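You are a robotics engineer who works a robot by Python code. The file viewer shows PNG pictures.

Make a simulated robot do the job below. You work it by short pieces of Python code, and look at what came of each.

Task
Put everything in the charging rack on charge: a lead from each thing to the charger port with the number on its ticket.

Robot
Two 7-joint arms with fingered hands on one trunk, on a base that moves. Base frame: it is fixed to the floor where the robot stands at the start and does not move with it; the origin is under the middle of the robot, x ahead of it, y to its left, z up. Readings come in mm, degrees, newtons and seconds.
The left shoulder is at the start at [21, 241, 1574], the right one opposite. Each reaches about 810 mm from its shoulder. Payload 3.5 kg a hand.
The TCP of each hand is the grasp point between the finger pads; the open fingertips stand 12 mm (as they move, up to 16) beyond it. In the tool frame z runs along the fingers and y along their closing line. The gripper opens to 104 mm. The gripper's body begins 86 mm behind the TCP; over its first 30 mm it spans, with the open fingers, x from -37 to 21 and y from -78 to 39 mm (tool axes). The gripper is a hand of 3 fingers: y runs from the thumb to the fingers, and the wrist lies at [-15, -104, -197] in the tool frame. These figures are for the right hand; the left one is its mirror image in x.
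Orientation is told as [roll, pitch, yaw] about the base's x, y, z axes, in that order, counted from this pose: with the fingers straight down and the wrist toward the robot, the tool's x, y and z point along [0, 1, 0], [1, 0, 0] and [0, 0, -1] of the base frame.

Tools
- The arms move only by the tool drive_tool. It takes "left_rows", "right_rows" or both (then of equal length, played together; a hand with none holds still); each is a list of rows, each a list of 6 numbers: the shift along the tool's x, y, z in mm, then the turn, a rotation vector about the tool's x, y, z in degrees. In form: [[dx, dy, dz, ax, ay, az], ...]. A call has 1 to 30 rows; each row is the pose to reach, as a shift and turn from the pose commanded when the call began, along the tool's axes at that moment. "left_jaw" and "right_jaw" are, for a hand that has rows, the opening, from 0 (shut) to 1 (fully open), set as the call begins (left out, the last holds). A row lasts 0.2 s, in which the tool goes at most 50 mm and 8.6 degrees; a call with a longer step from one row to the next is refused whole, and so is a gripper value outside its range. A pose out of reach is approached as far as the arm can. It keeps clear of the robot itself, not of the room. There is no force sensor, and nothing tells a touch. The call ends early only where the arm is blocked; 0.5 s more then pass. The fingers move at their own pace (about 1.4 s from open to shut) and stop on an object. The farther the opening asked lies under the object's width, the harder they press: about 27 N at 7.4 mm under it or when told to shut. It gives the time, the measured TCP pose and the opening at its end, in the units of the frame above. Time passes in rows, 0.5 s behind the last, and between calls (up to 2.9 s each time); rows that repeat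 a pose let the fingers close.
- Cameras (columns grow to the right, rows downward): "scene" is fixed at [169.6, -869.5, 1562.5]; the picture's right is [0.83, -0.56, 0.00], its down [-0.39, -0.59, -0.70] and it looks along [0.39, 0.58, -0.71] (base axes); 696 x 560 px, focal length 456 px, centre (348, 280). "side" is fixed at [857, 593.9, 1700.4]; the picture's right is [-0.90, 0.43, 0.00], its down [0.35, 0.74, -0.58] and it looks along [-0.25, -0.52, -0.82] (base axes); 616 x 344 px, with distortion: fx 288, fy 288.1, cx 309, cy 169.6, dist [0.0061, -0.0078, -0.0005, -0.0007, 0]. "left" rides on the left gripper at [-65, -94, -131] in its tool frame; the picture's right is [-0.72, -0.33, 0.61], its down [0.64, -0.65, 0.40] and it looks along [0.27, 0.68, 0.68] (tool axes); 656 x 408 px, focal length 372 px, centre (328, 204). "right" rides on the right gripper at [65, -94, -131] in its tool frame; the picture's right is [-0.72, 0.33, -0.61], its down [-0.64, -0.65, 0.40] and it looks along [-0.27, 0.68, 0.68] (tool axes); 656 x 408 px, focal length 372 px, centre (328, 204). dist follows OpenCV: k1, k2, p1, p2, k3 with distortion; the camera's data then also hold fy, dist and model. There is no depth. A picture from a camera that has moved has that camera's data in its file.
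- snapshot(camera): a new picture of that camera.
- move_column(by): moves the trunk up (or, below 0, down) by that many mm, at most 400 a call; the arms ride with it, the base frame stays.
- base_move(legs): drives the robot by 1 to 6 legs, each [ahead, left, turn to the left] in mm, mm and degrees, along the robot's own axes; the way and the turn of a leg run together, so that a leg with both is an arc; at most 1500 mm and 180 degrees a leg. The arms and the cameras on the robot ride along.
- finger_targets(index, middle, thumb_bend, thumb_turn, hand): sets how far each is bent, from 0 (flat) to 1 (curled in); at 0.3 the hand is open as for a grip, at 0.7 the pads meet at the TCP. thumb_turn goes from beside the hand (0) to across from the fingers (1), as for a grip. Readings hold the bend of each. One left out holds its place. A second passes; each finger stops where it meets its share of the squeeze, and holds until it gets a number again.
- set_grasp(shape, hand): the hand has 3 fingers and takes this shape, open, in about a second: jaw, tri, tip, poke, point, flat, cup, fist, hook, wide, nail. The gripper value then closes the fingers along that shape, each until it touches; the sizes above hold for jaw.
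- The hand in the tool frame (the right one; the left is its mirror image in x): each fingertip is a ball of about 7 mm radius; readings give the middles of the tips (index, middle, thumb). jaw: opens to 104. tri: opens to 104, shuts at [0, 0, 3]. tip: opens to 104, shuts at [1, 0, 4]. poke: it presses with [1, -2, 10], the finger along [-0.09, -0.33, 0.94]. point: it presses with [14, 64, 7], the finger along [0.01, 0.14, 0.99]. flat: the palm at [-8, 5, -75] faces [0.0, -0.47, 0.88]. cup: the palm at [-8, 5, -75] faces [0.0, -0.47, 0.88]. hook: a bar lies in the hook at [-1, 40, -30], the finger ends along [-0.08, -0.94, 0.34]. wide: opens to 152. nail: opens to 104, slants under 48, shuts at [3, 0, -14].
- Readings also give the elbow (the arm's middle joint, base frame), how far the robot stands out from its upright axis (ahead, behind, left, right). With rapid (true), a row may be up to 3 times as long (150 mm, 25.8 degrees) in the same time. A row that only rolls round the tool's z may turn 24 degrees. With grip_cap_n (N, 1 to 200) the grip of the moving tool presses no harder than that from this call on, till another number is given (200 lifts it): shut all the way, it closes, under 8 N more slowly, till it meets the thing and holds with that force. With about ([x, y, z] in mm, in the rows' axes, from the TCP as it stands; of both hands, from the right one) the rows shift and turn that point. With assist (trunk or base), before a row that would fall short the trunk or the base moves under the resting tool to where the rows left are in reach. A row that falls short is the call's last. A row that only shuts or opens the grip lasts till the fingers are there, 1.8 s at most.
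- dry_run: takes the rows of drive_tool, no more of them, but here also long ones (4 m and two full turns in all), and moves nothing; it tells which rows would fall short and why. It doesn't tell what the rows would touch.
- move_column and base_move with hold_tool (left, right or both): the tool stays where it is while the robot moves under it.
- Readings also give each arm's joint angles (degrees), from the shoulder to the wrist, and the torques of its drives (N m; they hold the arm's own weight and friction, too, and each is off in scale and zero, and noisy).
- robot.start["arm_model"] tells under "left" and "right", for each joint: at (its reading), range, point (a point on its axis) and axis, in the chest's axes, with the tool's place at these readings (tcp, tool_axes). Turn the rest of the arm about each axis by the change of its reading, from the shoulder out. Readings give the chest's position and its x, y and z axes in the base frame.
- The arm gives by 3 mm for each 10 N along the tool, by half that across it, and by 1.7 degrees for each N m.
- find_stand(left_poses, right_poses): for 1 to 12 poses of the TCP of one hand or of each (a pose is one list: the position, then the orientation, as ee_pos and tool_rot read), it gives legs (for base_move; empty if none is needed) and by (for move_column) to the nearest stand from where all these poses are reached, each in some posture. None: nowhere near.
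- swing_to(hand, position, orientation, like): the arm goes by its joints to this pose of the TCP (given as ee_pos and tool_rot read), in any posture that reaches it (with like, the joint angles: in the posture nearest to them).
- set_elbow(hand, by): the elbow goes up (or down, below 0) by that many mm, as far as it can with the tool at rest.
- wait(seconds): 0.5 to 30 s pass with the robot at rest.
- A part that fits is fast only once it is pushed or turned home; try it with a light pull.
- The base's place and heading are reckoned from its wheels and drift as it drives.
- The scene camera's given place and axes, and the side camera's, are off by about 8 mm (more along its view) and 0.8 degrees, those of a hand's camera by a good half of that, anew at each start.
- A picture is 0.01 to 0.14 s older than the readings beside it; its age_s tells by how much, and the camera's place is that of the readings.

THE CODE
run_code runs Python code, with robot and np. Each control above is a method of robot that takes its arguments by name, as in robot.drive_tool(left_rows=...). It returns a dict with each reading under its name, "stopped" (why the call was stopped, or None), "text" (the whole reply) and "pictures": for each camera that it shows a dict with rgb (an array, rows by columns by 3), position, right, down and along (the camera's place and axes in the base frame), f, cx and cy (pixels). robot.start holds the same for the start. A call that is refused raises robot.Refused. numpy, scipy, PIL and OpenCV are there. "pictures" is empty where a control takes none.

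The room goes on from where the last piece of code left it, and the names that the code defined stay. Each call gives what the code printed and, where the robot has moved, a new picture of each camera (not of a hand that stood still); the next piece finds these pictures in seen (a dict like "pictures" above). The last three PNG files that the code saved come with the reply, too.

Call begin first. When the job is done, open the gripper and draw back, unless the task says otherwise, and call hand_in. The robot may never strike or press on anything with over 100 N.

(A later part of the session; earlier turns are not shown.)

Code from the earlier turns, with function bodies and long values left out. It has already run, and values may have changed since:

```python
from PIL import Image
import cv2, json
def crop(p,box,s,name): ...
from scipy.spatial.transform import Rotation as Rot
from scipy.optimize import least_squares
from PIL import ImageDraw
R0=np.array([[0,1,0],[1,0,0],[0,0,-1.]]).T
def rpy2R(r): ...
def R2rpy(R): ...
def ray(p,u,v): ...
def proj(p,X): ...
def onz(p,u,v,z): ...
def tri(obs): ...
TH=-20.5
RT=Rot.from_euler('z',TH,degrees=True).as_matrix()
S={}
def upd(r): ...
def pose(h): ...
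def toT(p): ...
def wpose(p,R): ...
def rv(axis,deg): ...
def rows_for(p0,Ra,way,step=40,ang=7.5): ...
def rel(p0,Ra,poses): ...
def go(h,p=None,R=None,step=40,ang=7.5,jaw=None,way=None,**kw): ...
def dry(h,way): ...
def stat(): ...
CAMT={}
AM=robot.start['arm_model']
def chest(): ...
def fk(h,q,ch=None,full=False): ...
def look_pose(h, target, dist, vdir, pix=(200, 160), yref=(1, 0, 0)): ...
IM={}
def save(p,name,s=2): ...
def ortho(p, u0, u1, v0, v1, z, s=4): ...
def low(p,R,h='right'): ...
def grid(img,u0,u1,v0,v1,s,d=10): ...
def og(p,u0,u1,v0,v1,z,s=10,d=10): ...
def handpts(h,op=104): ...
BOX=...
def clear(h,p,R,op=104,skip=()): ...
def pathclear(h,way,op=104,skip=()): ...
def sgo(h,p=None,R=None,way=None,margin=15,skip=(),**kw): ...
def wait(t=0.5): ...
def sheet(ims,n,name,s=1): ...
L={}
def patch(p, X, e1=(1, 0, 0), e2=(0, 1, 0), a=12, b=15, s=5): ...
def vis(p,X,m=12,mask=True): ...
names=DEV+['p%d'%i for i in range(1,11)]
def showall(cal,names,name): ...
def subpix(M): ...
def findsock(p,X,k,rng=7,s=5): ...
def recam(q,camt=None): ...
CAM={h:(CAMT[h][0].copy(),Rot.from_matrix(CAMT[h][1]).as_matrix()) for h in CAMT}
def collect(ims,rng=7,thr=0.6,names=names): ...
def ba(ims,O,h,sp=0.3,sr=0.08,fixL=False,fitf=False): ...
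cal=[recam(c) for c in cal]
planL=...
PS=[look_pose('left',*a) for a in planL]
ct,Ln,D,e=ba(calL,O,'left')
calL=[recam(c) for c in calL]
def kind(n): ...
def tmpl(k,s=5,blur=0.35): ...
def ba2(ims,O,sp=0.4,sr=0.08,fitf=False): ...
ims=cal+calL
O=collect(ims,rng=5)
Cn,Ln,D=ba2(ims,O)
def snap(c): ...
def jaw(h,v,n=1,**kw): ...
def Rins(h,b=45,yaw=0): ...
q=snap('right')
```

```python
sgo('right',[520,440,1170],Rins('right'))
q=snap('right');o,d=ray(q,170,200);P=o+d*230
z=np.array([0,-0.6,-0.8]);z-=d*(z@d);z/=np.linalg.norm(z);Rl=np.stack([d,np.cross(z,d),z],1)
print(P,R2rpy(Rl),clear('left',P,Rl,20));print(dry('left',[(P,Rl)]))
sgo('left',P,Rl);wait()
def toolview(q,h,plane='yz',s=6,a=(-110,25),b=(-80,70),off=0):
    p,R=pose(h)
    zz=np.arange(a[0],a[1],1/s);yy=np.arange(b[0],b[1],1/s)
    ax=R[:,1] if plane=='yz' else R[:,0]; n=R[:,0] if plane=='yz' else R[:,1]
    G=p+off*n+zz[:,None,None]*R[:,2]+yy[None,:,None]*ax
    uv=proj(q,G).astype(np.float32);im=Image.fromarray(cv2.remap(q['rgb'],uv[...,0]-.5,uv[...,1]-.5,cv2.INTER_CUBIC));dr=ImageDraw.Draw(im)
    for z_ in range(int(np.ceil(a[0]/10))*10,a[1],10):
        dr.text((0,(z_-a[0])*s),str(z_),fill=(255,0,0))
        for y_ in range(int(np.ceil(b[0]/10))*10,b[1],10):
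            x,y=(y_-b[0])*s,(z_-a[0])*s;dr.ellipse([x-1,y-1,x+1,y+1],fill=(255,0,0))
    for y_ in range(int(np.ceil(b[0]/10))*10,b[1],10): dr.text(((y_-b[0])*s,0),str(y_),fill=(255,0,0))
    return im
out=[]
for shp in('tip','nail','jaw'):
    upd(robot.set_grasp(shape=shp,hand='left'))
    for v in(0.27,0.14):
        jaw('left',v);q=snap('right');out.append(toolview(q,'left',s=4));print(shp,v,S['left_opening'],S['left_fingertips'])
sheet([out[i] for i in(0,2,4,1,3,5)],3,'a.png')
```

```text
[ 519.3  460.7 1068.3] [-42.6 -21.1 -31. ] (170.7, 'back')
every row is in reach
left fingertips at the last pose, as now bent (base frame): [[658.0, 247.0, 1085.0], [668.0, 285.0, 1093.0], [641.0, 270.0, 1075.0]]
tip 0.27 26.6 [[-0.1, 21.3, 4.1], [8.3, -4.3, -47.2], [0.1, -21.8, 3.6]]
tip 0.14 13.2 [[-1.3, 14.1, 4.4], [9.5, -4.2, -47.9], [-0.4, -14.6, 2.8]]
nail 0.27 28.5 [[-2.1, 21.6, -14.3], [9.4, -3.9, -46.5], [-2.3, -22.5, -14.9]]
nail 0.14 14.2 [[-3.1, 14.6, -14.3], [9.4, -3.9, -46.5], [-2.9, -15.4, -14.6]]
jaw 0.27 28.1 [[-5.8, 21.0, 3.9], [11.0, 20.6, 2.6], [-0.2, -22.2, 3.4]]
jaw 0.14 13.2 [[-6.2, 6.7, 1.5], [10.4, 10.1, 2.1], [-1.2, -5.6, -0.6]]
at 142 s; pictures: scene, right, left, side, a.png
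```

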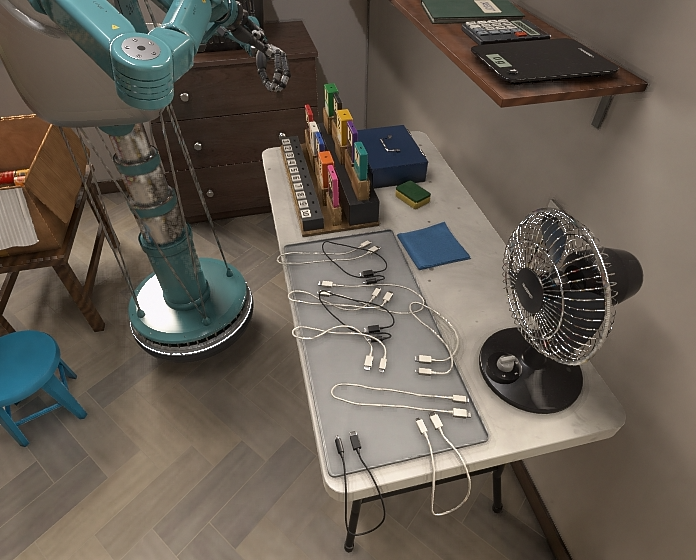

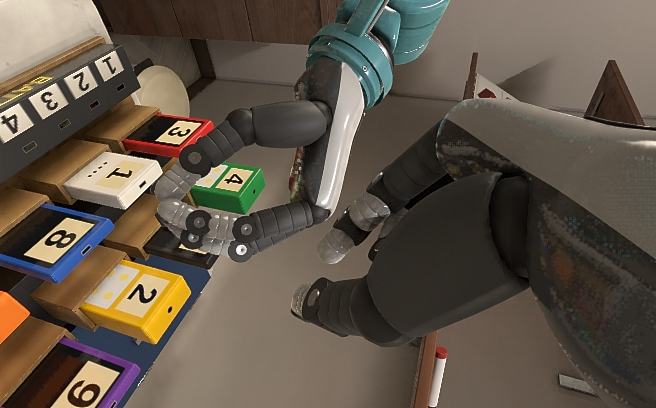

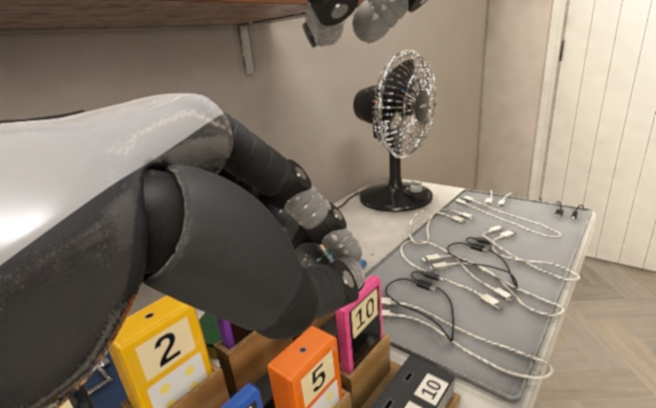

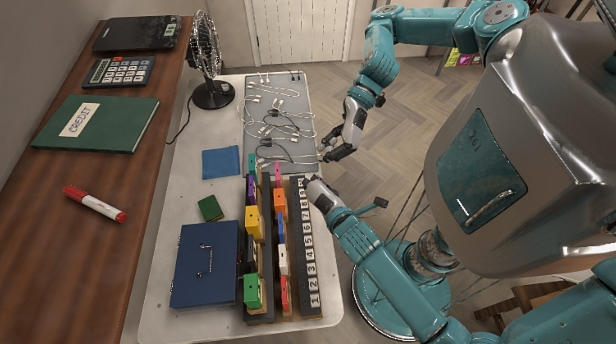

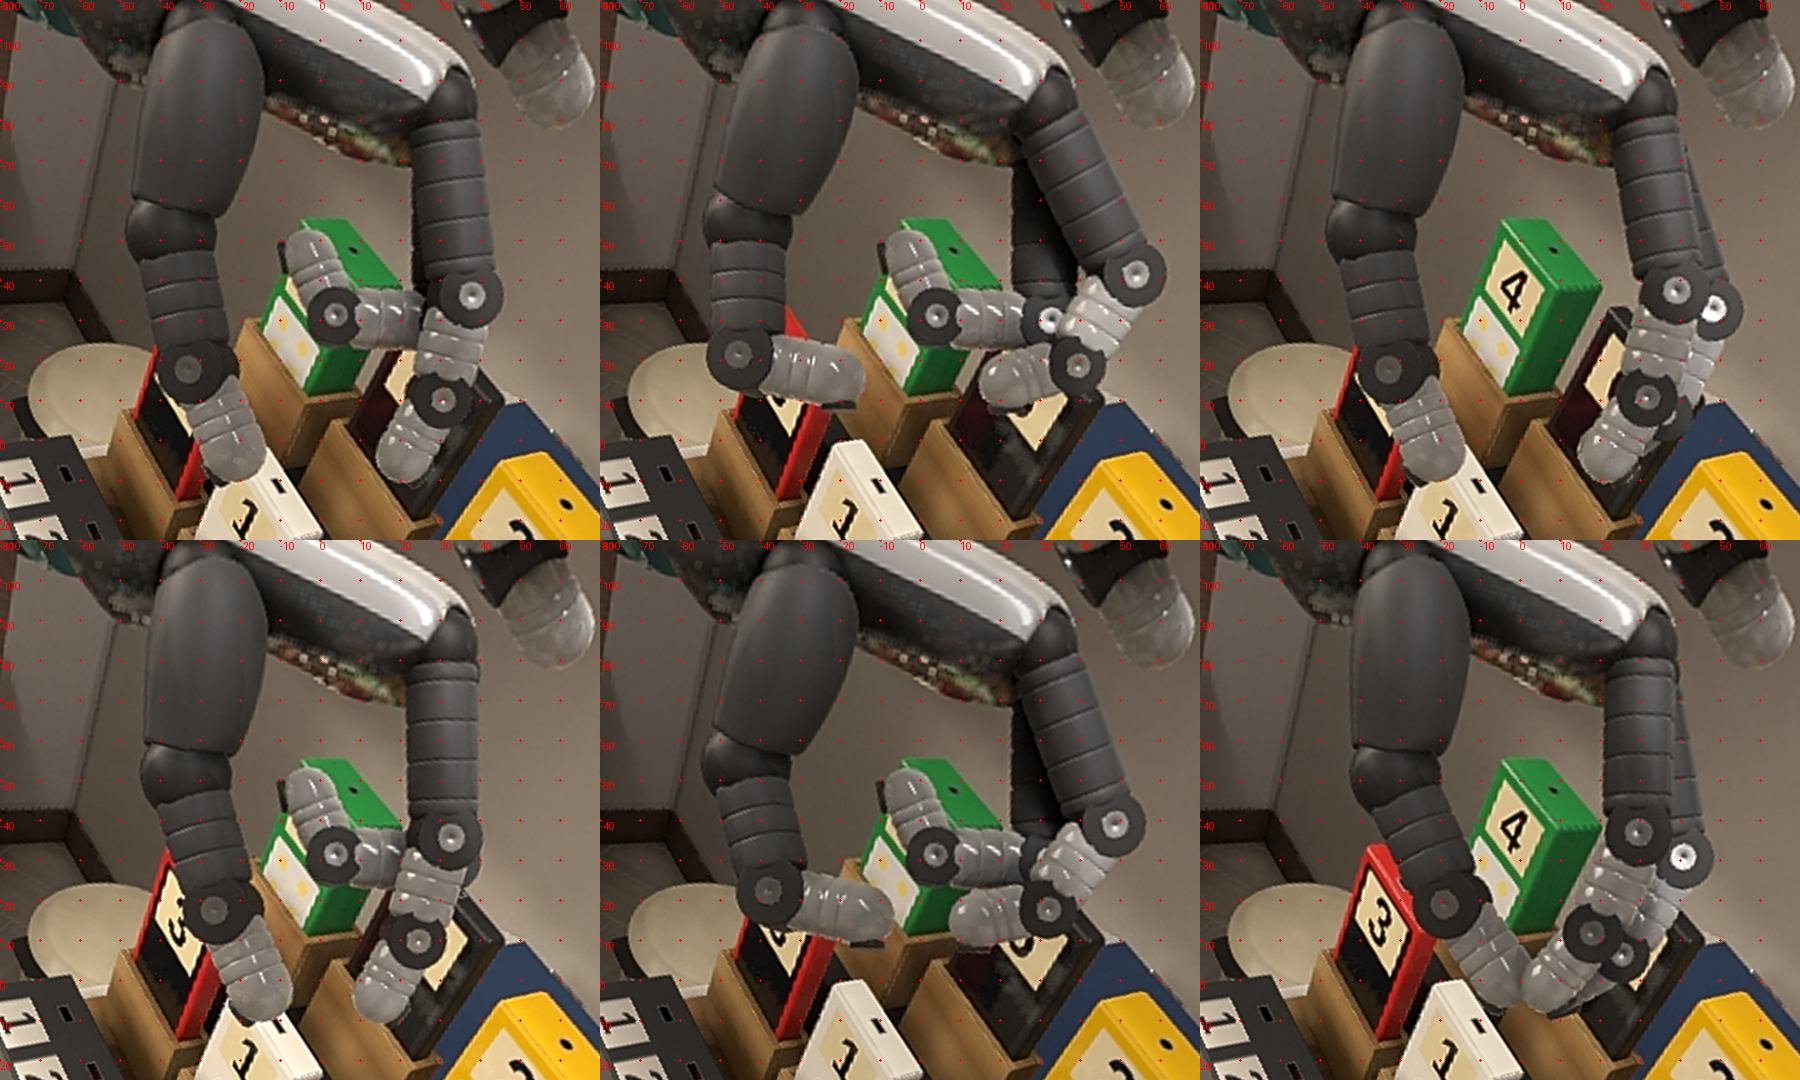

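```python
upd(robot.set_grasp(shape='tip',hand='left'));jaw('left',0.27);jaw('right',0.27)
sgo('left',[470,760,1080],R0);sgo('right',[470,330,1080],R0)
def basepos():
    b=S['robot x, y, heading']; return (RT.T@np.array([b[0],b[1],0]))[:2],b[2]-TH
def base_to(u,v,hd=0,**kw):
    p,h0=basepos();d=rv([0,0,1],-h0)@np.array([u-p[0],v-p[1],0])
    legs=[[float(d[0]),float(d[1]),0]]
    if abs(hd-h0)>1.0: legs.append([0,0,float(hd-h0)])
    return upd(robot.base_move(legs=legs,**kw))
base_to(150,-330);stat()
def Rpick(h,th,b=45):
    t=np.array([np.cos(np.radians(th)),np.sin(np.radians(th)),0]);b=np.radians(b)
    z=np.sin(b)*t+np.cos(b)*np.array([0,0,-1.]);up=np.cos(b)*t+np.sin(b)*np.array([0,0,1.])
    x=up if h=='right' else -up
    return np.stack([x,np.cross(z,x),z],1)
def stand(**kw):
    a={h+'_poses':[sum(wpose(p,R),[]) for p,R in ps] for h,ps in kw.items()}
    return robot.find_stand(**a)['text']
for h in('right','left'):
    print(dry(h,[([700,-350,900],Rpick(h,-25)),([775,-360,755],Rpick(h,-25))]))
    print(stand(**{h:[([775,-360,755],Rpick(h,-25))]}))
```

```text
base [ 154.1 -324.8] -0.6 chest [ 163.  -322.9 1378.3] t 155.9
left [ 521.1 -115.9 1079.3] rpy [0.1 0.3 0.1] open 25.5 q [26.2, 49.9, -42.2, 140.1, 24.0, -93.9, 60.4] elb [ 293.8  134.  1196. ]
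right [ 520.  -547.  1080.3] rpy [-0.4  0.2  0.1] open 26.0 q [28.6, 54.7, -44.5, 139.8, 26.9, -89.4, 61.6] elb [ 286.1 -799.3 1215.4]
right hand would fall short: row 1, 2 (row 1: the arm is stretched; short by 57.0 mm and 21.0 degrees; the last pose is in reach with the trunk moved by -400.0 mm; with assist the robot looks for a place from which the rows are in reach)
right fingertips at the last pose, as now bent (base frame): [[588.0, -624.0, 752.0], [575.0, -578.0, 782.0], [618.0, -594.0, 753.0]]
legs: [[0.0, 0.0, 15.0]]
by: -400.0
left hand would fall short: row 2 (row 2: joint 7 at its end (1 is at the shoulder); short by 153.0 mm and 0.0 degrees; the last pose is in reach with the trunk moved by -250.0 mm; with assist the robot looks for a place from which the rows are in reach)
left fingertips at the last pose, as now bent (base frame): [[618.0, -596.0, 753.0], [571.0, -584.0, 782.0], [587.0, -626.0, 753.0]]
legs: []
by: -400.0
at 156 s; pictures: scene, right, left, side
```

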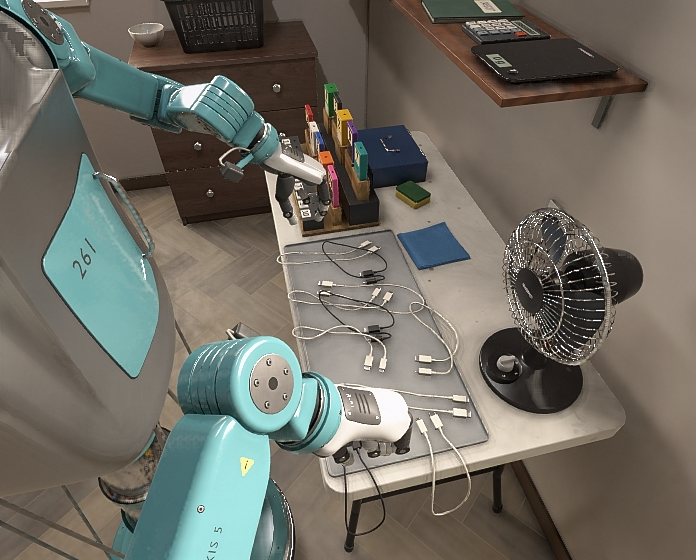

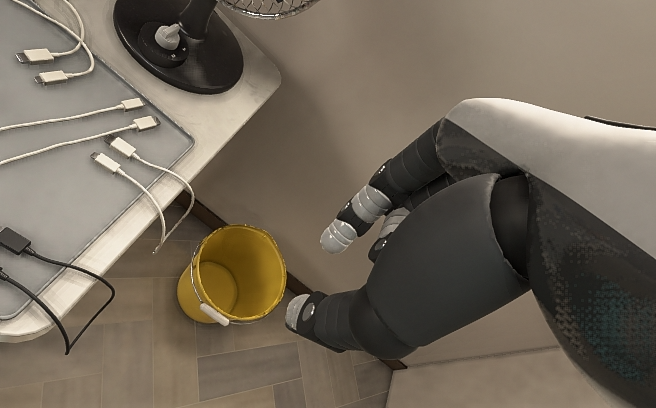

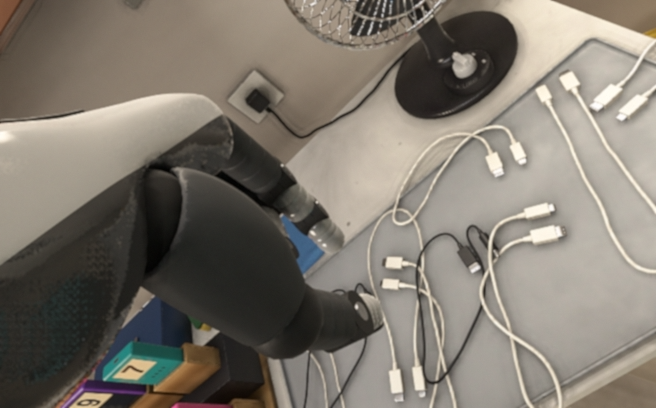

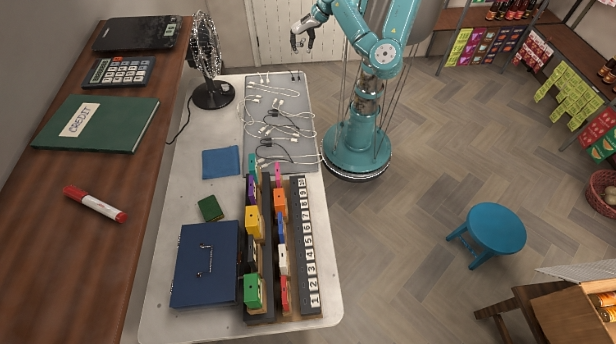

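```python
sgo('left',[620,-40,1050],R0);sgo('right',[620,-600,1050],R0)
for by in(-120,-100):
    upd(robot.move_column(by=by));print(chest()[0],np.degrees(np.arcsin(-chest()[1][2,0])),S['trunk travel left (down, up)'],S['stands out']);stat()
```

```text
go err right 3.9 0.1
[ 185.1 -323.6 1257.9] 5.123337893642679 [-352.0, 402.0] [514.0, 240.0, 538.0, 534.0]
base [ 154.1 -325.1] -0.6 chest [ 185.1 -323.6 1257.9] t 160.2
left [620.4 -40.1 931.5] rpy [ 0.  -0.1  0.2] open 25.5 q [22.7, 49.0, -25.7, 120.3, 30.2, -78.0, 40.4] elb [ 292.9  132.3 1066.8]
right [ 618.6 -599.8  930.6] rpy [ 0.2 -0.2  0.1] open 26.0 q [24.9, 48.2, -28.6, 120.1, 29.8, -78.0, 41.2] elb [ 295.5 -782.7 1069. ]
[ 213.5 -324.4 1159. ] 9.706430072590845 [-252.0, 502.0] [514.0, 240.0, 528.0, 523.0]
base [ 154.  -325.2] -0.6 chest [ 213.5 -324.4 1159. ] t 162.0
left [620.9 -41.3 832.2] rpy [ 0.  -0.1  0.2] open 25.5 q [18.4, 45.9, -16.9, 126.6, 27.7, -81.8, 37.2] elb [294.8 123.  947.4]
right [ 618.4 -601.   832.1] rpy [ 0.1 -0.3  0.1] open 26.0 q [20.1, 44.8, -19.2, 126.4, 26.9, -82.1, 37.3] elb [ 296.3 -770.2  940.8]
at 162 s; pictures: scene, right, left, side
```

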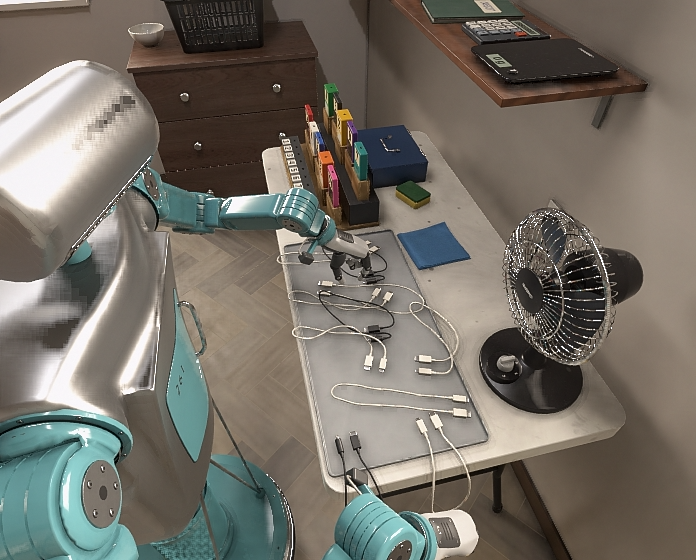

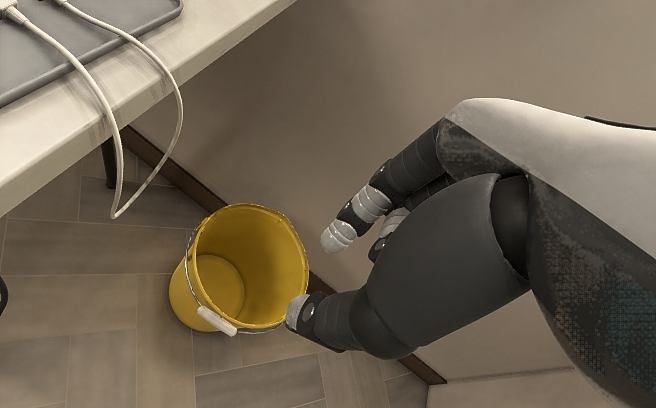

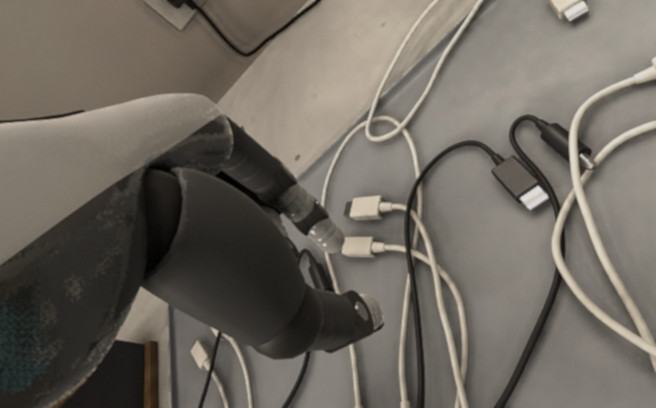

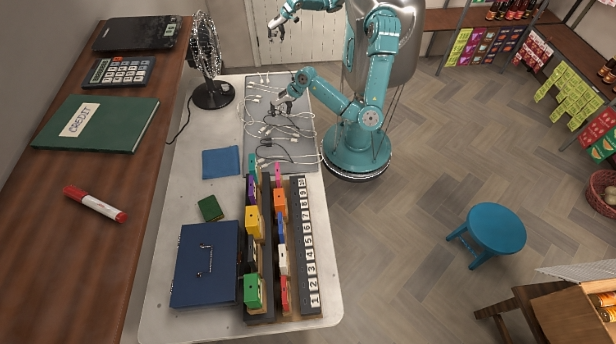

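```python
def ik(h,p,R,q0,ch=None,it=60,wmid=0.15):
    lo,hi=np.array(AM[h]['range']).T;q=np.array(q0,float);p=np.array(p,float);mid=(lo+hi)/2;half=(hi-lo)/2
    for k in range(it):
        pp,RR,pts,ax=fk(h,q,ch,True)
        e=np.r_[(p-pp)/200,Rot.from_matrix(R@RR.T).as_rotvec()]
        J=np.r_[np.cross(ax,pp-pts).T/200,ax.T]
        Ji=J.T@np.linalg.inv(J@J.T+1e-3*np.eye(6))
        x=(q-mid)/half;g=-(x**5)*wmid*(k<it-8)
        dq=Ji@e+(np.eye(7)-Ji@J)@g
        dq*=min(1,0.35/(abs(dq).max()+1e-9));q=np.clip(q+np.degrees(dq),lo,hi)
    pp,RR,pts,ax=fk(h,q,ch,True)
    return q,np.linalg.norm(p-pp)+200*Rot.from_matrix(R@RR.T).magnitude(),np.minimum(q-lo,hi-q).min(),pts[3]
for h,P in(('right',[775,-360,752]),('right',[620,-400,752]),('left',[775,-335,752]),('left',[620,-250,752])):
    s=1 if h=='right' else -1
    for th in(-60,-25,0,45,90,135,180):
        q0=[30,30,-30,90,20,-60,40-(th-90)*0.8] if h=='right' else [30,30,-30,90,20,-60,40-(th-90)*0.8]
        q,e,m,el=ik(h,P,Rpick(h,s*th),q0)
        print(h,P,s*th,q.round(),'err %.0f margin %.0f'%(e,m),el.round())
```

```text
right [775, -360, 752] -60 [  70.  -23.  -21.    2.  -28. -106.  172.] err 264 margin 0 [ 483. -440. 1043.]
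right [775, -360, 752] -25 [ 64. -23. -34.   7. -38. -94. 172.] err 185 margin 0 [ 466. -434. 1016.]
right [775, -360, 752] 0 [ 50. -22. -44.  34. -42. -84. 158.] err 0 margin 1 [ 425. -433.  963.]
right [775, -360, 752] 45 [ 32.   1. -38.  78. -25. -54. 110.] err 0 margin 24 [ 367. -554.  885.]
right [775, -360, 752] 90 [ 44.  13. -38.  65.  55. -35.  28.] err 0 margin 36 [ 416. -619.  921.]
right [775, -360, 752] 135 [ 62.   2. -30.  26.  82. -72. -36.] err 69 margin 24 [ 487. -564.  993.]
right [775, -360, 752] 180 [  71.   -1.  -35.   22.   65. -103.  -60.] err 206 margin 12 [ 506. -548. 1029.]
right [620, -400, 752] -60 [  52.  -23.    5.   24.  -66. -115.  172.] err 208 margin 0 [ 442. -451.  970.]
right [620, -400, 752] -25 [  24.  -23.  -36.   66.  -64. -109.  161.] err 12 margin 0 [ 320. -432.  898.]
right [620, -400, 752] 0 [ 10. -14. -40.  89. -66. -91. 139.] err 0 margin 9 [ 255. -474.  868.]
right [620, -400, 752] 45 [  2.   8. -34. 113. -34. -58. 103.] err 0 margin 31 [ 212. -592.  854.]
right [620, -400, 752] 90 [ 14.  27. -30. 106.  39. -40.  43.] err 0 margin 38 [ 274. -691.  884.]
right [620, -400, 752] 135 [ 39.  23. -34.  72.  88. -69. -20.] err 0 margin 46 [ 389. -668.  918.]
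right [620, -400, 752] 180 [  72.   -5.  -42.    2.   79. -100.  -73.] err 30 margin 0 [ 506. -521. 1037.]
left [775, -335, 752] 60 [  70.  -23.  -21.    2.  -27. -107.  172.] err 299 margin 0 [ 485. -213. 1042.]
left [775, -335, 752] 25 [ 64. -23. -35.   7. -37. -97. 172.] err 242 margin 0 [ 467. -219. 1014.]
left [775, -335, 752] 0 [ 66. -23. -45.   2. -36. -73. 172.] err 199 margin 0 [ 470. -223. 1024.]
left [775, -335, 752] -45 [ 35.  -3. -43.  72. -29. -56. 116.] err 0 margin 20 [ 383. -120.  894.]
left [775, -335, 752] -90 [ 45.  10. -42.  63.  48. -33.  36.] err 0 margin 33 [427. -54. 923.]
left [775, -335, 752] -135 [ 63.  -2. -30.  23.  79. -69. -35.] err 71 margin 21 [ 491. -112.  996.]
left [775, -335, 752] -180 [  70.   -4.  -34.   22.   64. -101.  -57.] err 210 margin 14 [ 507. -122. 1027.]
left [620, -250, 752] 60 [  52.  -23.    5.   25.  -67. -115.  172.] err 203 margin 0 [ 441. -201.  967.]
left [620, -250, 752] 25 [  23.  -23.  -35.   67.  -65. -110.  160.] err 11 margin 0 [ 320. -218.  897.]
left [620, -250, 752] 0 [  9. -14. -39.  90. -66. -91. 139.] err 0 margin 9 [ 256. -175.  867.]
left [620, -250, 752] -45 [  1.   8. -34. 113. -34. -58. 104.] err 0 margin 31 [213. -56. 855.]
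left [620, -250, 752] -90 [ 13.  28. -29. 107.  38. -40.  44.] err 0 margin 37 [276.  44. 884.]
left [620, -250, 752] -135 [ 38.  24. -34.  73.  88. -69. -19.] err 0 margin 46 [390.  21. 917.]
left [620, -250, 752] -180 [  72.   -5.  -42.    2.   80. -100.  -73.] err 27 margin 0 [ 510. -129. 1036.]
at 162 s; pictures: none, as the robot has not moved
```

```python
from scipy.ndimage import map_coordinates
# plug frame: x toward tip, y across the width, z through the thickness; origin at the housing's middle
DIM={'A':dict(hl=13,hw=8,hn=4,tl=10,tw=6,tn=2.25),'C':dict(hl=13,hw=6,hn=3.5,tl=7.5,tw=4.15,tn=1.25),'R':dict(hl=13,hw=5.6,hn=5.6,tl=9,tw=2.6,tn=2.6)}
def parts(k,D=None):
    d=D or DIM[k];t='cyl' if k=='R' else 'box'
    return [(t,-d['hl'],d['hl'],d['hw'],d['hn'],1.0,'h'),(t,d['hl'],d['hl']+d['tl'],d['tw'],d['tn'],0.3,'t'),('cyl',-d['hl']-9.5,-d['hl'],2.75,2.75,0,'s')]
def edges(k,c,D=None,ds=1.2):
    # c: camera in plug frame -> points, tangents, weights, part ids
    X=[];T=[];W=[];I=[]
    for pi,(t,a0,a1,w,n,r,nm) in enumerate(parts(k,D)):
        if t=='box':
            ce=np.array([(a0+a1)/2,0,0]);hs=np.array([(a1-a0)/2,w,n])
            for ax in range(3):
                j,l=(ax+1)%3,(ax+2)%3
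                for sj in(-1,1):
                    for sl in(-1,1):
                        if nm=='t' and ax!=0 and ((j==0 and sj<0) or (l==0 and sl<0)): continue
                        ej,el,ea=np.eye(3)[j]*sj,np.eye(3)[l]*sl,np.eye(3)[ax]
                        core=ce+ej*(hs[j]-r)+el*(hs[l]-r);v=c-core
                        vj,vl=v@ej>0,v@el>0
                        if not(vj or vl): continue
                        if vj and vl: o=(ej+el)/2**.5;wt=0.35
                        else:
                            o=np.cross(v,ea);o/=np.linalg.norm(o);o*=np.sign(o@(ej+el));wt=1
                        lo,hi=-hs[ax]+r+.5,hs[ax]-r-.5
                        if nm=='t' and ax==0: hi-=1.2
                        if nm=='t' and ax!=0: o=o-(ej if j!=0 else el)*0.6/r   # bevelled nose
                        m=max(1,int((hi-lo)/ds))
                        for s_ in lo+(np.arange(m)+.5)*(hi-lo)/m: X.append(core+o*r+ea*s_);T.append(ea);W.append(wt);I.append(pi)
        else:
            ph=np.arctan2(c[2],c[1]);hi=a1-(2 if nm=='t' else .5);m=int((hi-a0-.5)/ds)
            for sg in(-1,1):
                for s_ in a0+.5+(np.arange(m)+.5)*(hi-a0-.5)/m:
                    rr=w if nm!='s' else 2.5+0.75*(s_-a0)/(a1-a0)
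                    X.append([s_,rr*np.cos(ph+sg*np.pi/2),rr*np.sin(ph+sg*np.pi/2)]);T.append([1,0,0]);W.append(1 if nm!='s' else .4);I.append(pi)
            for a,sg in((a0,-1),(a1,1)):
                if (nm=='t' and sg<0) or (nm=='s' and sg>0): continue
                rr=w-0.4 if nm=='h' else (w-1.0 if nm=='t' else 2.4);m=max(6,int(2*np.pi*rr/ds));fv=(c[0]-a)*sg>0
                for f in np.arange(m)*2*np.pi/m:
                    sv=np.cos(f-ph)>0
                    if not(fv or sv): continue
                    X.append([a,rr*np.cos(f),rr*np.sin(f)]);T.append([0,-np.sin(f),np.cos(f)]);W.append(.35 if (fv and sv) else (1 if nm!='s' else .4));I.append(pi)
    X,T,W,I=np.array(X,float),np.array(T,float),np.array(W),np.array(I)
    d=c-X;d/=np.linalg.norm(d,axis=1)[:,None];Y=X[:,None]+d[:,None]*np.arange(0.5,40,.7)[None,:,None];ok=np.ones(len(X),bool)
    for pi,(t,a0,a1,w,n,r,nm) in enumerate(parts(k,D)):
        ins=(Y[...,0]>a0-.2)&(Y[...,0]<a1+.2)&((abs(Y[...,1])<w+.2)&(abs(Y[...,2])<n+.2) if t=='box' else np.hypot(Y[...,1],Y[...,2])<w+.2)
        ok&=~(ins.any(1)&(I!=pi))
    return X[ok],T[ok],W[ok],I[ok]
def fingers(h,tool=None,tips=None):
    p,R=tool or pose(h);t=np.array(S[h+'_fingertips']) if tips is None else tips;s=1 if h=='right' else -1
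    i,m,th=t;cs=[]
    def seg(a,b,r):
        for f in np.linspace(0,1,6): cs.append((p+R@(a+(b-a)*f),r))
    A=lambda *v:np.array([v[0]*s,v[1],v[2]],float)
    seg(i,i+A(1,8,-14),8.3);seg(i+A(1,8,-14),A(8,33,-37),9);seg(A(8,33,-37),A(13,31,-85),11)
    seg(th,th+A(0,-13,-22),8.5);seg(th+A(1,-13,-22),A(3,-36,-53),11);seg(A(3,-34,-62),A(8,-28,-100),17)
    seg(m,A(-10,3,-31),8);seg(A(-10,3,-31),A(-12,32,-31),9)
    return np.array([c[0] for c in cs]),np.array([c[1] for c in cs])
def unocc(C,X,occ):
    if occ is None: return np.ones(len(X),bool)
    cs,rs=occ;d=X-C;ln=np.linalg.norm(d,axis=1);d=d/ln[:,None];t=(cs-C)@d.T
    d2=((cs-C)**2).sum(1)[:,None]-t**2
    return ~((d2<rs[:,None]**2)&(t<ln[None]+2)).any(0)
def prep(q,sig):
    key='g%.1f'%sig
    if key not in q:
        im=cv2.GaussianBlur(q['rgb'].astype(np.float32),(0,0),sig)
        q[key]=(cv2.Sobel(im,cv2.CV_32F,1,0,ksize=3)/8,cv2.Sobel(im,cv2.CV_32F,0,1,ksize=3)/8)
    return q[key]
def gsamp(q,uv,n,sig):
    gx,gy=prep(q,sig);sh=uv.shape[:-1];u=(uv[...,0]-.5).astype(np.float32).reshape(-1,sh[-1]);v=(uv[...,1]-.5).astype(np.float32).reshape(-1,sh[-1])
    a=cv2.remap(gx,u,v,cv2.INTER_CUBIC).reshape(sh+(3,));b=cv2.remap(gy,u,v,cv2.INTER_CUBIC).reshape(sh+(3,))
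    return np.linalg.norm(a*n[...,:1]+b*n[...,1:],axis=-1)/3**.5
def model(q,k,p,R,D=None,ds=1.2):
    X,T,W,I=edges(k,R.T@(q['position']-p),D,ds);Xw=p+X@R.T
    ok=unocc(q['position'],Xw,q.get('occ'));uv=proj(q,Xw);H,Wd=q['rgb'].shape[:2]
    ok&=(uv[:,0]>2)&(uv[:,0]<Wd-2)&(uv[:,1]>2)&(uv[:,1]<H-2)
    if 'zmin' in q: ok&=Xw[:,2]>q['zmin']
    t=proj(q,Xw+0.1*T@R.T)-uv;t/=np.linalg.norm(t,axis=1)[:,None]
    return X[ok],np.c_[-t[:,1],t[:,0]][ok],W[ok],I[ok],ok
def coarse(qs,k,p,R,sd,N=1500,rounds=4,sig=1.3,seed=0,prior=0.03):
    rng=np.random.default_rng(seed);sd=np.array(sd,float);mu=np.zeros(6);cur=sd.copy()
    for it in range(rounds):
        pc,Rc=p+R@mu[:3],R@Rot.from_rotvec(np.radians(mu[3:])).as_matrix()
        x=mu+rng.normal(size=(N,6))*cur;x[0]=mu;Rs=R@Rot.from_rotvec(np.radians(x[:,3:])).as_matrix();ps=p+x[:,:3]@R.T;sc_=0;ws=0
        for q in qs:
            X,n,W,I,_=model(q,k,pc,Rc,ds=1.8)
            if len(X)==0: continue
            g=gsamp(q,proj(q,ps[:,None]+np.einsum('nij,mj->nmi',Rs,X)),n[None],sig if it<rounds-1 else 0.8)
            sc_=sc_+(np.sqrt(np.minimum(g,40))*W).sum(1);ws+=W.sum()
        sc_=sc_/ws-prior*((x/(sd+1e-9))**2).sum(1);o=np.argsort(-sc_);mu=x[o[0]];cur=cur*0.45
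    return p+R@mu[:3],R@Rot.from_rotvec(np.radians(mu[3:])).as_matrix(),sc_[o[0]]
def refine(qs,k,p,R,p0,Rp,sd,its=5,D=None,rg=1.8):
    sd=np.array(sd,float)+1e-4;ss=np.arange(-rg,rg+.01,.15)
    for it in range(its):
        ob=[]
        for q in qs:
            X,n,W,I,_=model(q,k,p,R,D)
            if len(X)==0: continue
            uv=proj(q,p+X@R.T);t=np.c_[n[:,1],-n[:,0]]
            g=sum(gsamp(q,uv[:,None]+ss[None,:,None]*n[:,None]+o*t[:,None],n[:,None],0.5) for o in(-1,0,1))/3
            j=np.argmax(g*np.exp(-.5*(ss/(rg*1.2))**2),1);j=np.array([max(0,a-3)+np.argmax(r[max(0,a-3):a+4]) for a,r in zip(j,g)])
            gm=g[np.arange(len(j)),j];good=(j>0)&(j<len(ss)-1)&(gm>2.5)
            ob.append((q,X[good],n[good],(uv+ss[j][:,None]*n)[good],(W*np.sqrt(np.minimum(gm,20)/20))[good]))
        def res(x):
            pp,RR=p0+Rp@x[:3],Rp@Rot.from_rotvec(np.radians(x[3:])).as_matrix()
            return np.concatenate([((proj(q,pp+X@RR.T)-e)*n).sum(1)*w/0.6 for q,X,n,e,w in ob]+[x/sd])
        x0=np.r_[Rp.T@(p-p0),np.degrees(Rot.from_matrix(Rp.T@R).as_rotvec())]
        r=least_squares(res,x0,loss='soft_l1',f_scale=1.0,x_scale=sd);x=r.x
        p,R=p0+Rp@x[:3],Rp@Rot.from_rotvec(np.radians(x[3:])).as_matrix()
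    return p,R,dict(rms=round(float(np.sqrt((r.fun[:-6]**2).mean())*.6),2),n=len(r.fun)-6,x=x.round(2),sd=np.sqrt(np.diag(np.linalg.inv(r.jac.T@r.jac))).round(2))
def overlay(q,k,p,R,half=45,s=6,marks=(),D=None,ctr=None,dots=True):
    c=proj(q,p+R[:,0]*3 if ctr is None else ctr);x0,y0=int(c[0])-half,int(c[1])-half
    im=Image.fromarray(q['rgb']).crop((x0,y0,x0+2*half,y0+2*half)).resize((2*half*s,)*2,Image.BICUBIC);dr=ImageDraw.Draw(im)
    X,n,W,I,_=model(q,k,p,R,D)
    if dots:
      for (u,v),i in zip((proj(q,p+X@R.T)-[x0,y0])*s,I): dr.ellipse([u-1,v-1,u+1,v+1],fill=[(255,0,0),(0,200,0),(0,90,255)][i])
    for m in marks:
        u,v=(proj(q,m)-[x0,y0])*s;dr.line([u-5,v,u+5,v],fill=(0,255,255));dr.line([u,v-5,u,v+5],fill=(0,255,255))
    return im
def Rflat(th): return rv([0,0,1],th)
for k in IM: IM[k]=recam(IM[k])
out=[]
for k,(u,v),th,qs in(('A',(625,-210),-116,['b1','a2','a0']),('C',(654,-223),-114,['b1','a2','a0']),('A',(561,-379),92,['b2','a1']),('R',(529,-380),92,['b2','a1'])):
    qs=[IM[i] for i in qs];p0=np.array([u,v,745.]);Rp=Rflat(th)
    p,R,s_=coarse(qs,k,p0,Rp,[3,3,3,0,0,3],N=3000,rounds=5);p,R,inf=refine(qs,k,p,R,p0,Rp,[5,5,5,2,2,10]);print(k,p,s_,inf)
    out.append(overlay(qs[0],k,p,R,half=55,s=6))
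sheet(out,2,'a.png')
```

```text
A [ 623.6 -212.7  750.9] 4.427648243658797 {'rms': 0.52, 'n': 389, 'x': array([ 3. , -0.1,  5.9,  2.5, -6.8, -0.8]), 'sd': array([0.1, 0.1, 0.2, 0.8, 0.8, 0.2])}
C [ 652.3 -225.6  750.5] 4.265697037732127 {'rms': 0.55, 'n': 308, 'x': array([  3.1,  -0.5,   5.5,   9.4, -11.6,  -4.8]), 'sd': array([0.1, 0.1, 0.3, 1.3, 0.7, 0.3])}
A [ 555.8 -382.   750.2] 4.088901276379188 {'rms': 0.37, 'n': 248, 'x': array([-2.8,  5.3,  5.2, -0.3, -0.7,  1.4]), 'sd': array([0.1, 0.1, 0.2, 0.9, 0.9, 0.3])}
R [ 525.  -383.7  752.8] 3.9272391062529333 {'rms': 0.47, 'n': 201, 'x': array([-3.5,  4.2,  7.8, -0.1, -1.6,  1.4]), 'sd': array([0.1, 0.1, 0.2, 2. , 1.1, 0.3])}
at 162 s; pictures: a.png
```

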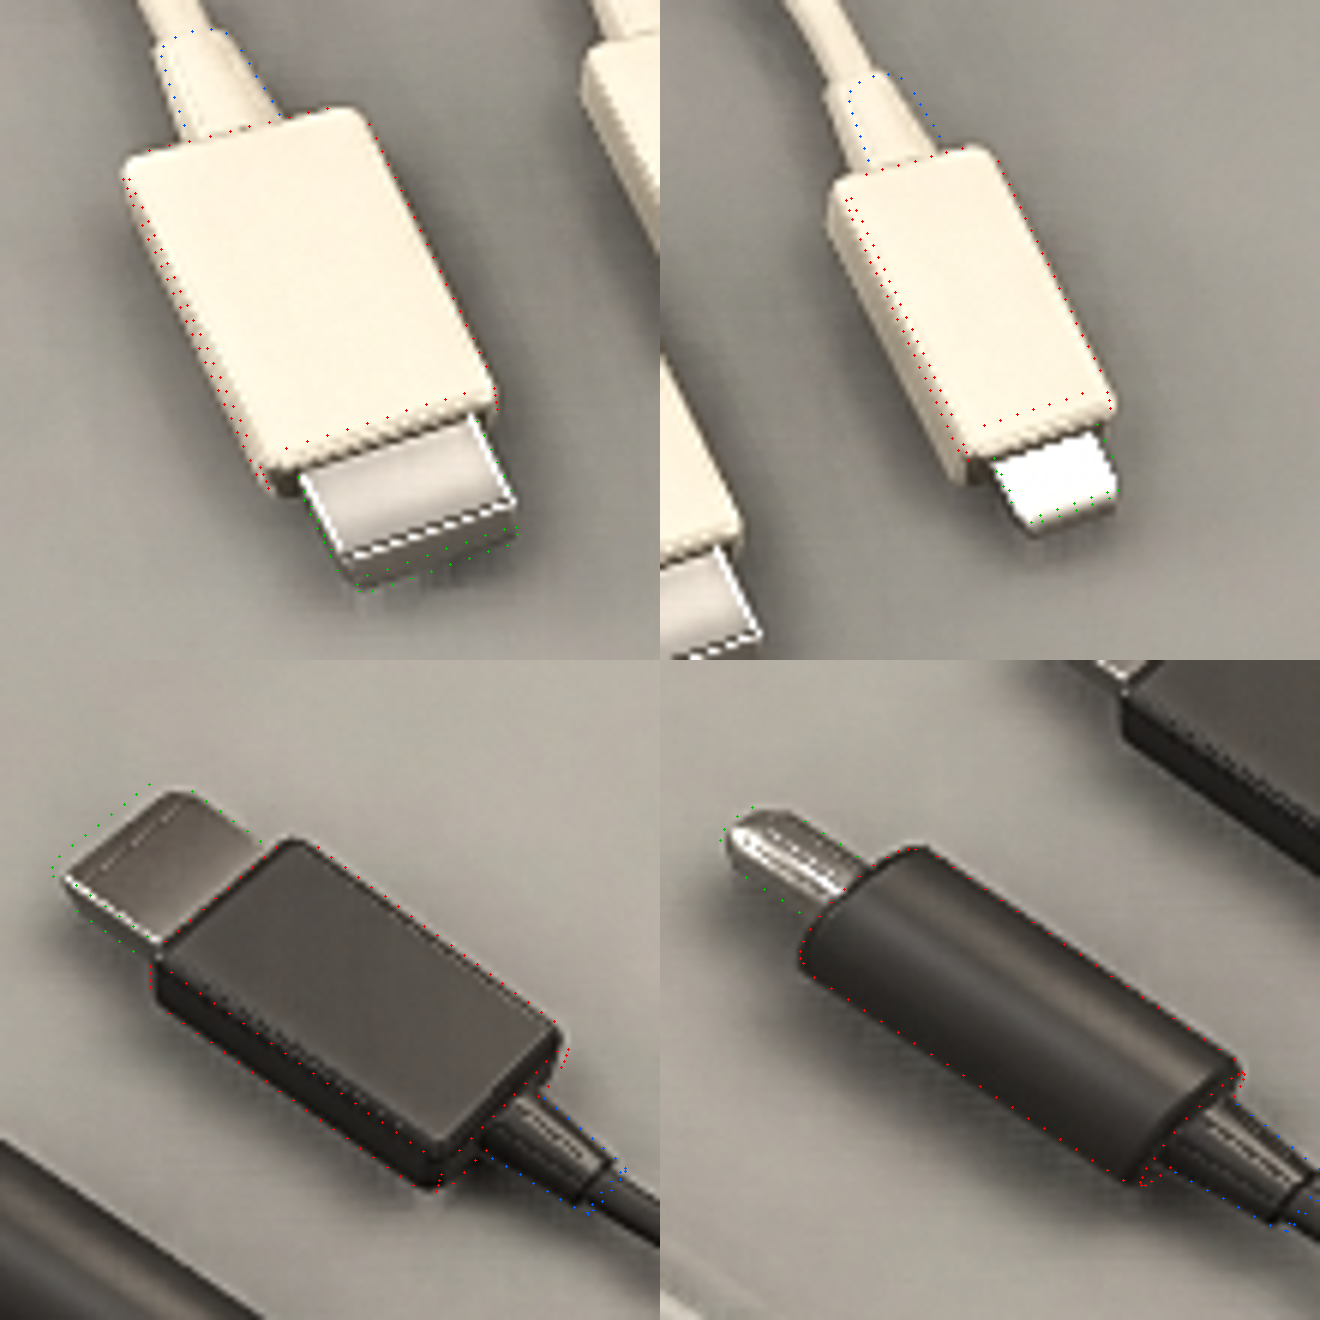

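```python
BOX[0]=('table',[490,-460,0],[1100,745,747])
go('left',[600,0,930],R0)
V=[]
for tgt,dist,vd,yr in(([705,-372,750],230,[0.45,0.3,-1],(1,0,0)),([705,-372,750],215,[0.5,0.9,-1],(1,0,0)),([705,-372,750],215,[1.0,0.1,-1],(1,-0.3,0)),([705,-372,750],220,[0.2,0.8,-1],(0.5,1,0)),
                      ([545,-382,750],225,[0.3,0.9,-1],(1,0.3,0)),([545,-382,750],225,[0.1,0.3,-1],(1,0.2,0))):
    p,R=look_pose('right',tgt,dist,vd,(150,170),yr);print(p,clear('right',p,R,26))
    sgo('right',p,R,margin=20);wait();V.append(snap('right'))
sheet([v['rgb'][:,:400] for v in V],3,'a.png')
```

```text
[ 690.8 -473.2  804.7] (45.0, 'table')
[ 700.2 -477.9  746.3] (3.6, 'table')
Traceback (most recent call last):
  File "code26", line 8, in <module>
    sgo('right',p,R,margin=20);wait();V.append(snap('right'))
    ~~~^^^^^^^^^^^^^^^^^^^^^^^
  File "code14", line 8, in sgo
    if c[0]<margin: raise Exception(f'path not clear {c}')
                    ^^^^^^^^^^^^^^^^^^^^^^^^^^^^^^^^^^^^^^
Exception: path not clear (3.6, 'table')
at 165 s; pictures: scene, right, left, side
```

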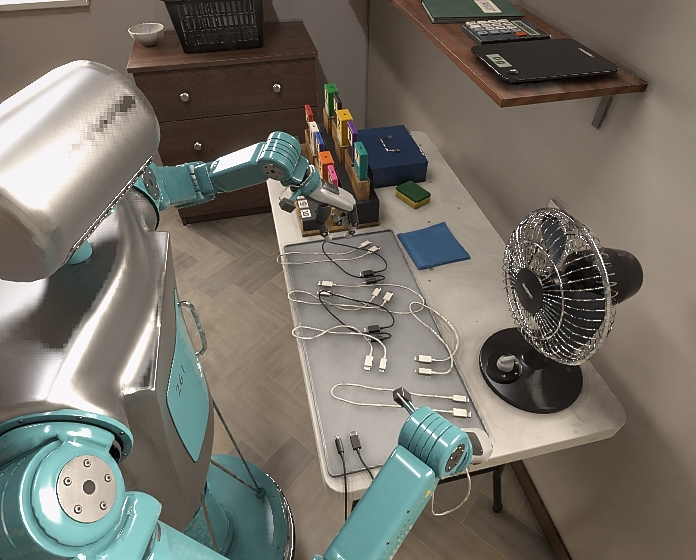

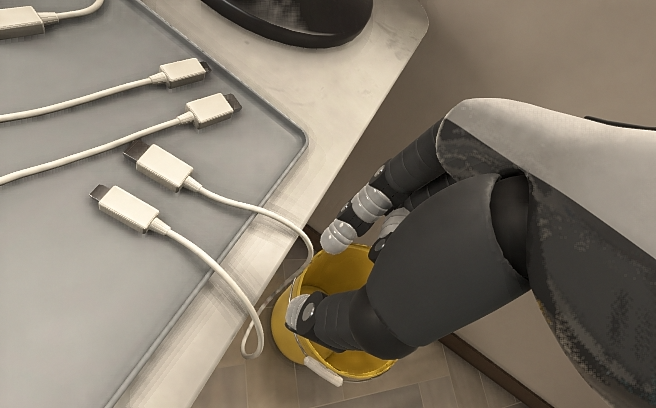

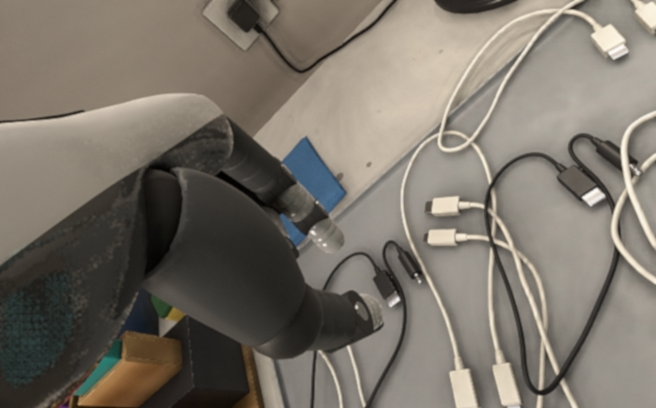

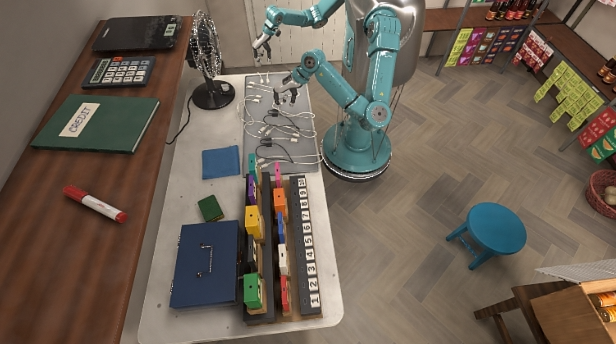

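```python
V=V[:1]
for P,th,b in(([700,-390,795],90,45),([700,-400,795],50,30),([710,-385,795],130,40),([540,-400,795],130,40),([545,-400,795],90,45),([560,-430,800],80,15)):
    sgo('right',P,Rpick('right',th,b),margin=20);wait();V.append(snap('right'))
sheet([v['rgb'][:,:400] for v in V],4,'a.png')
sheet([og(V[0],670,810,-400,-320,754,5),og(V[4],510,590,-420,-340,754,5)],2,'b.png')
```

```text
go err right 3.0 0.1
at 178 s; pictures: scene, right, side, a.png, b.png
```

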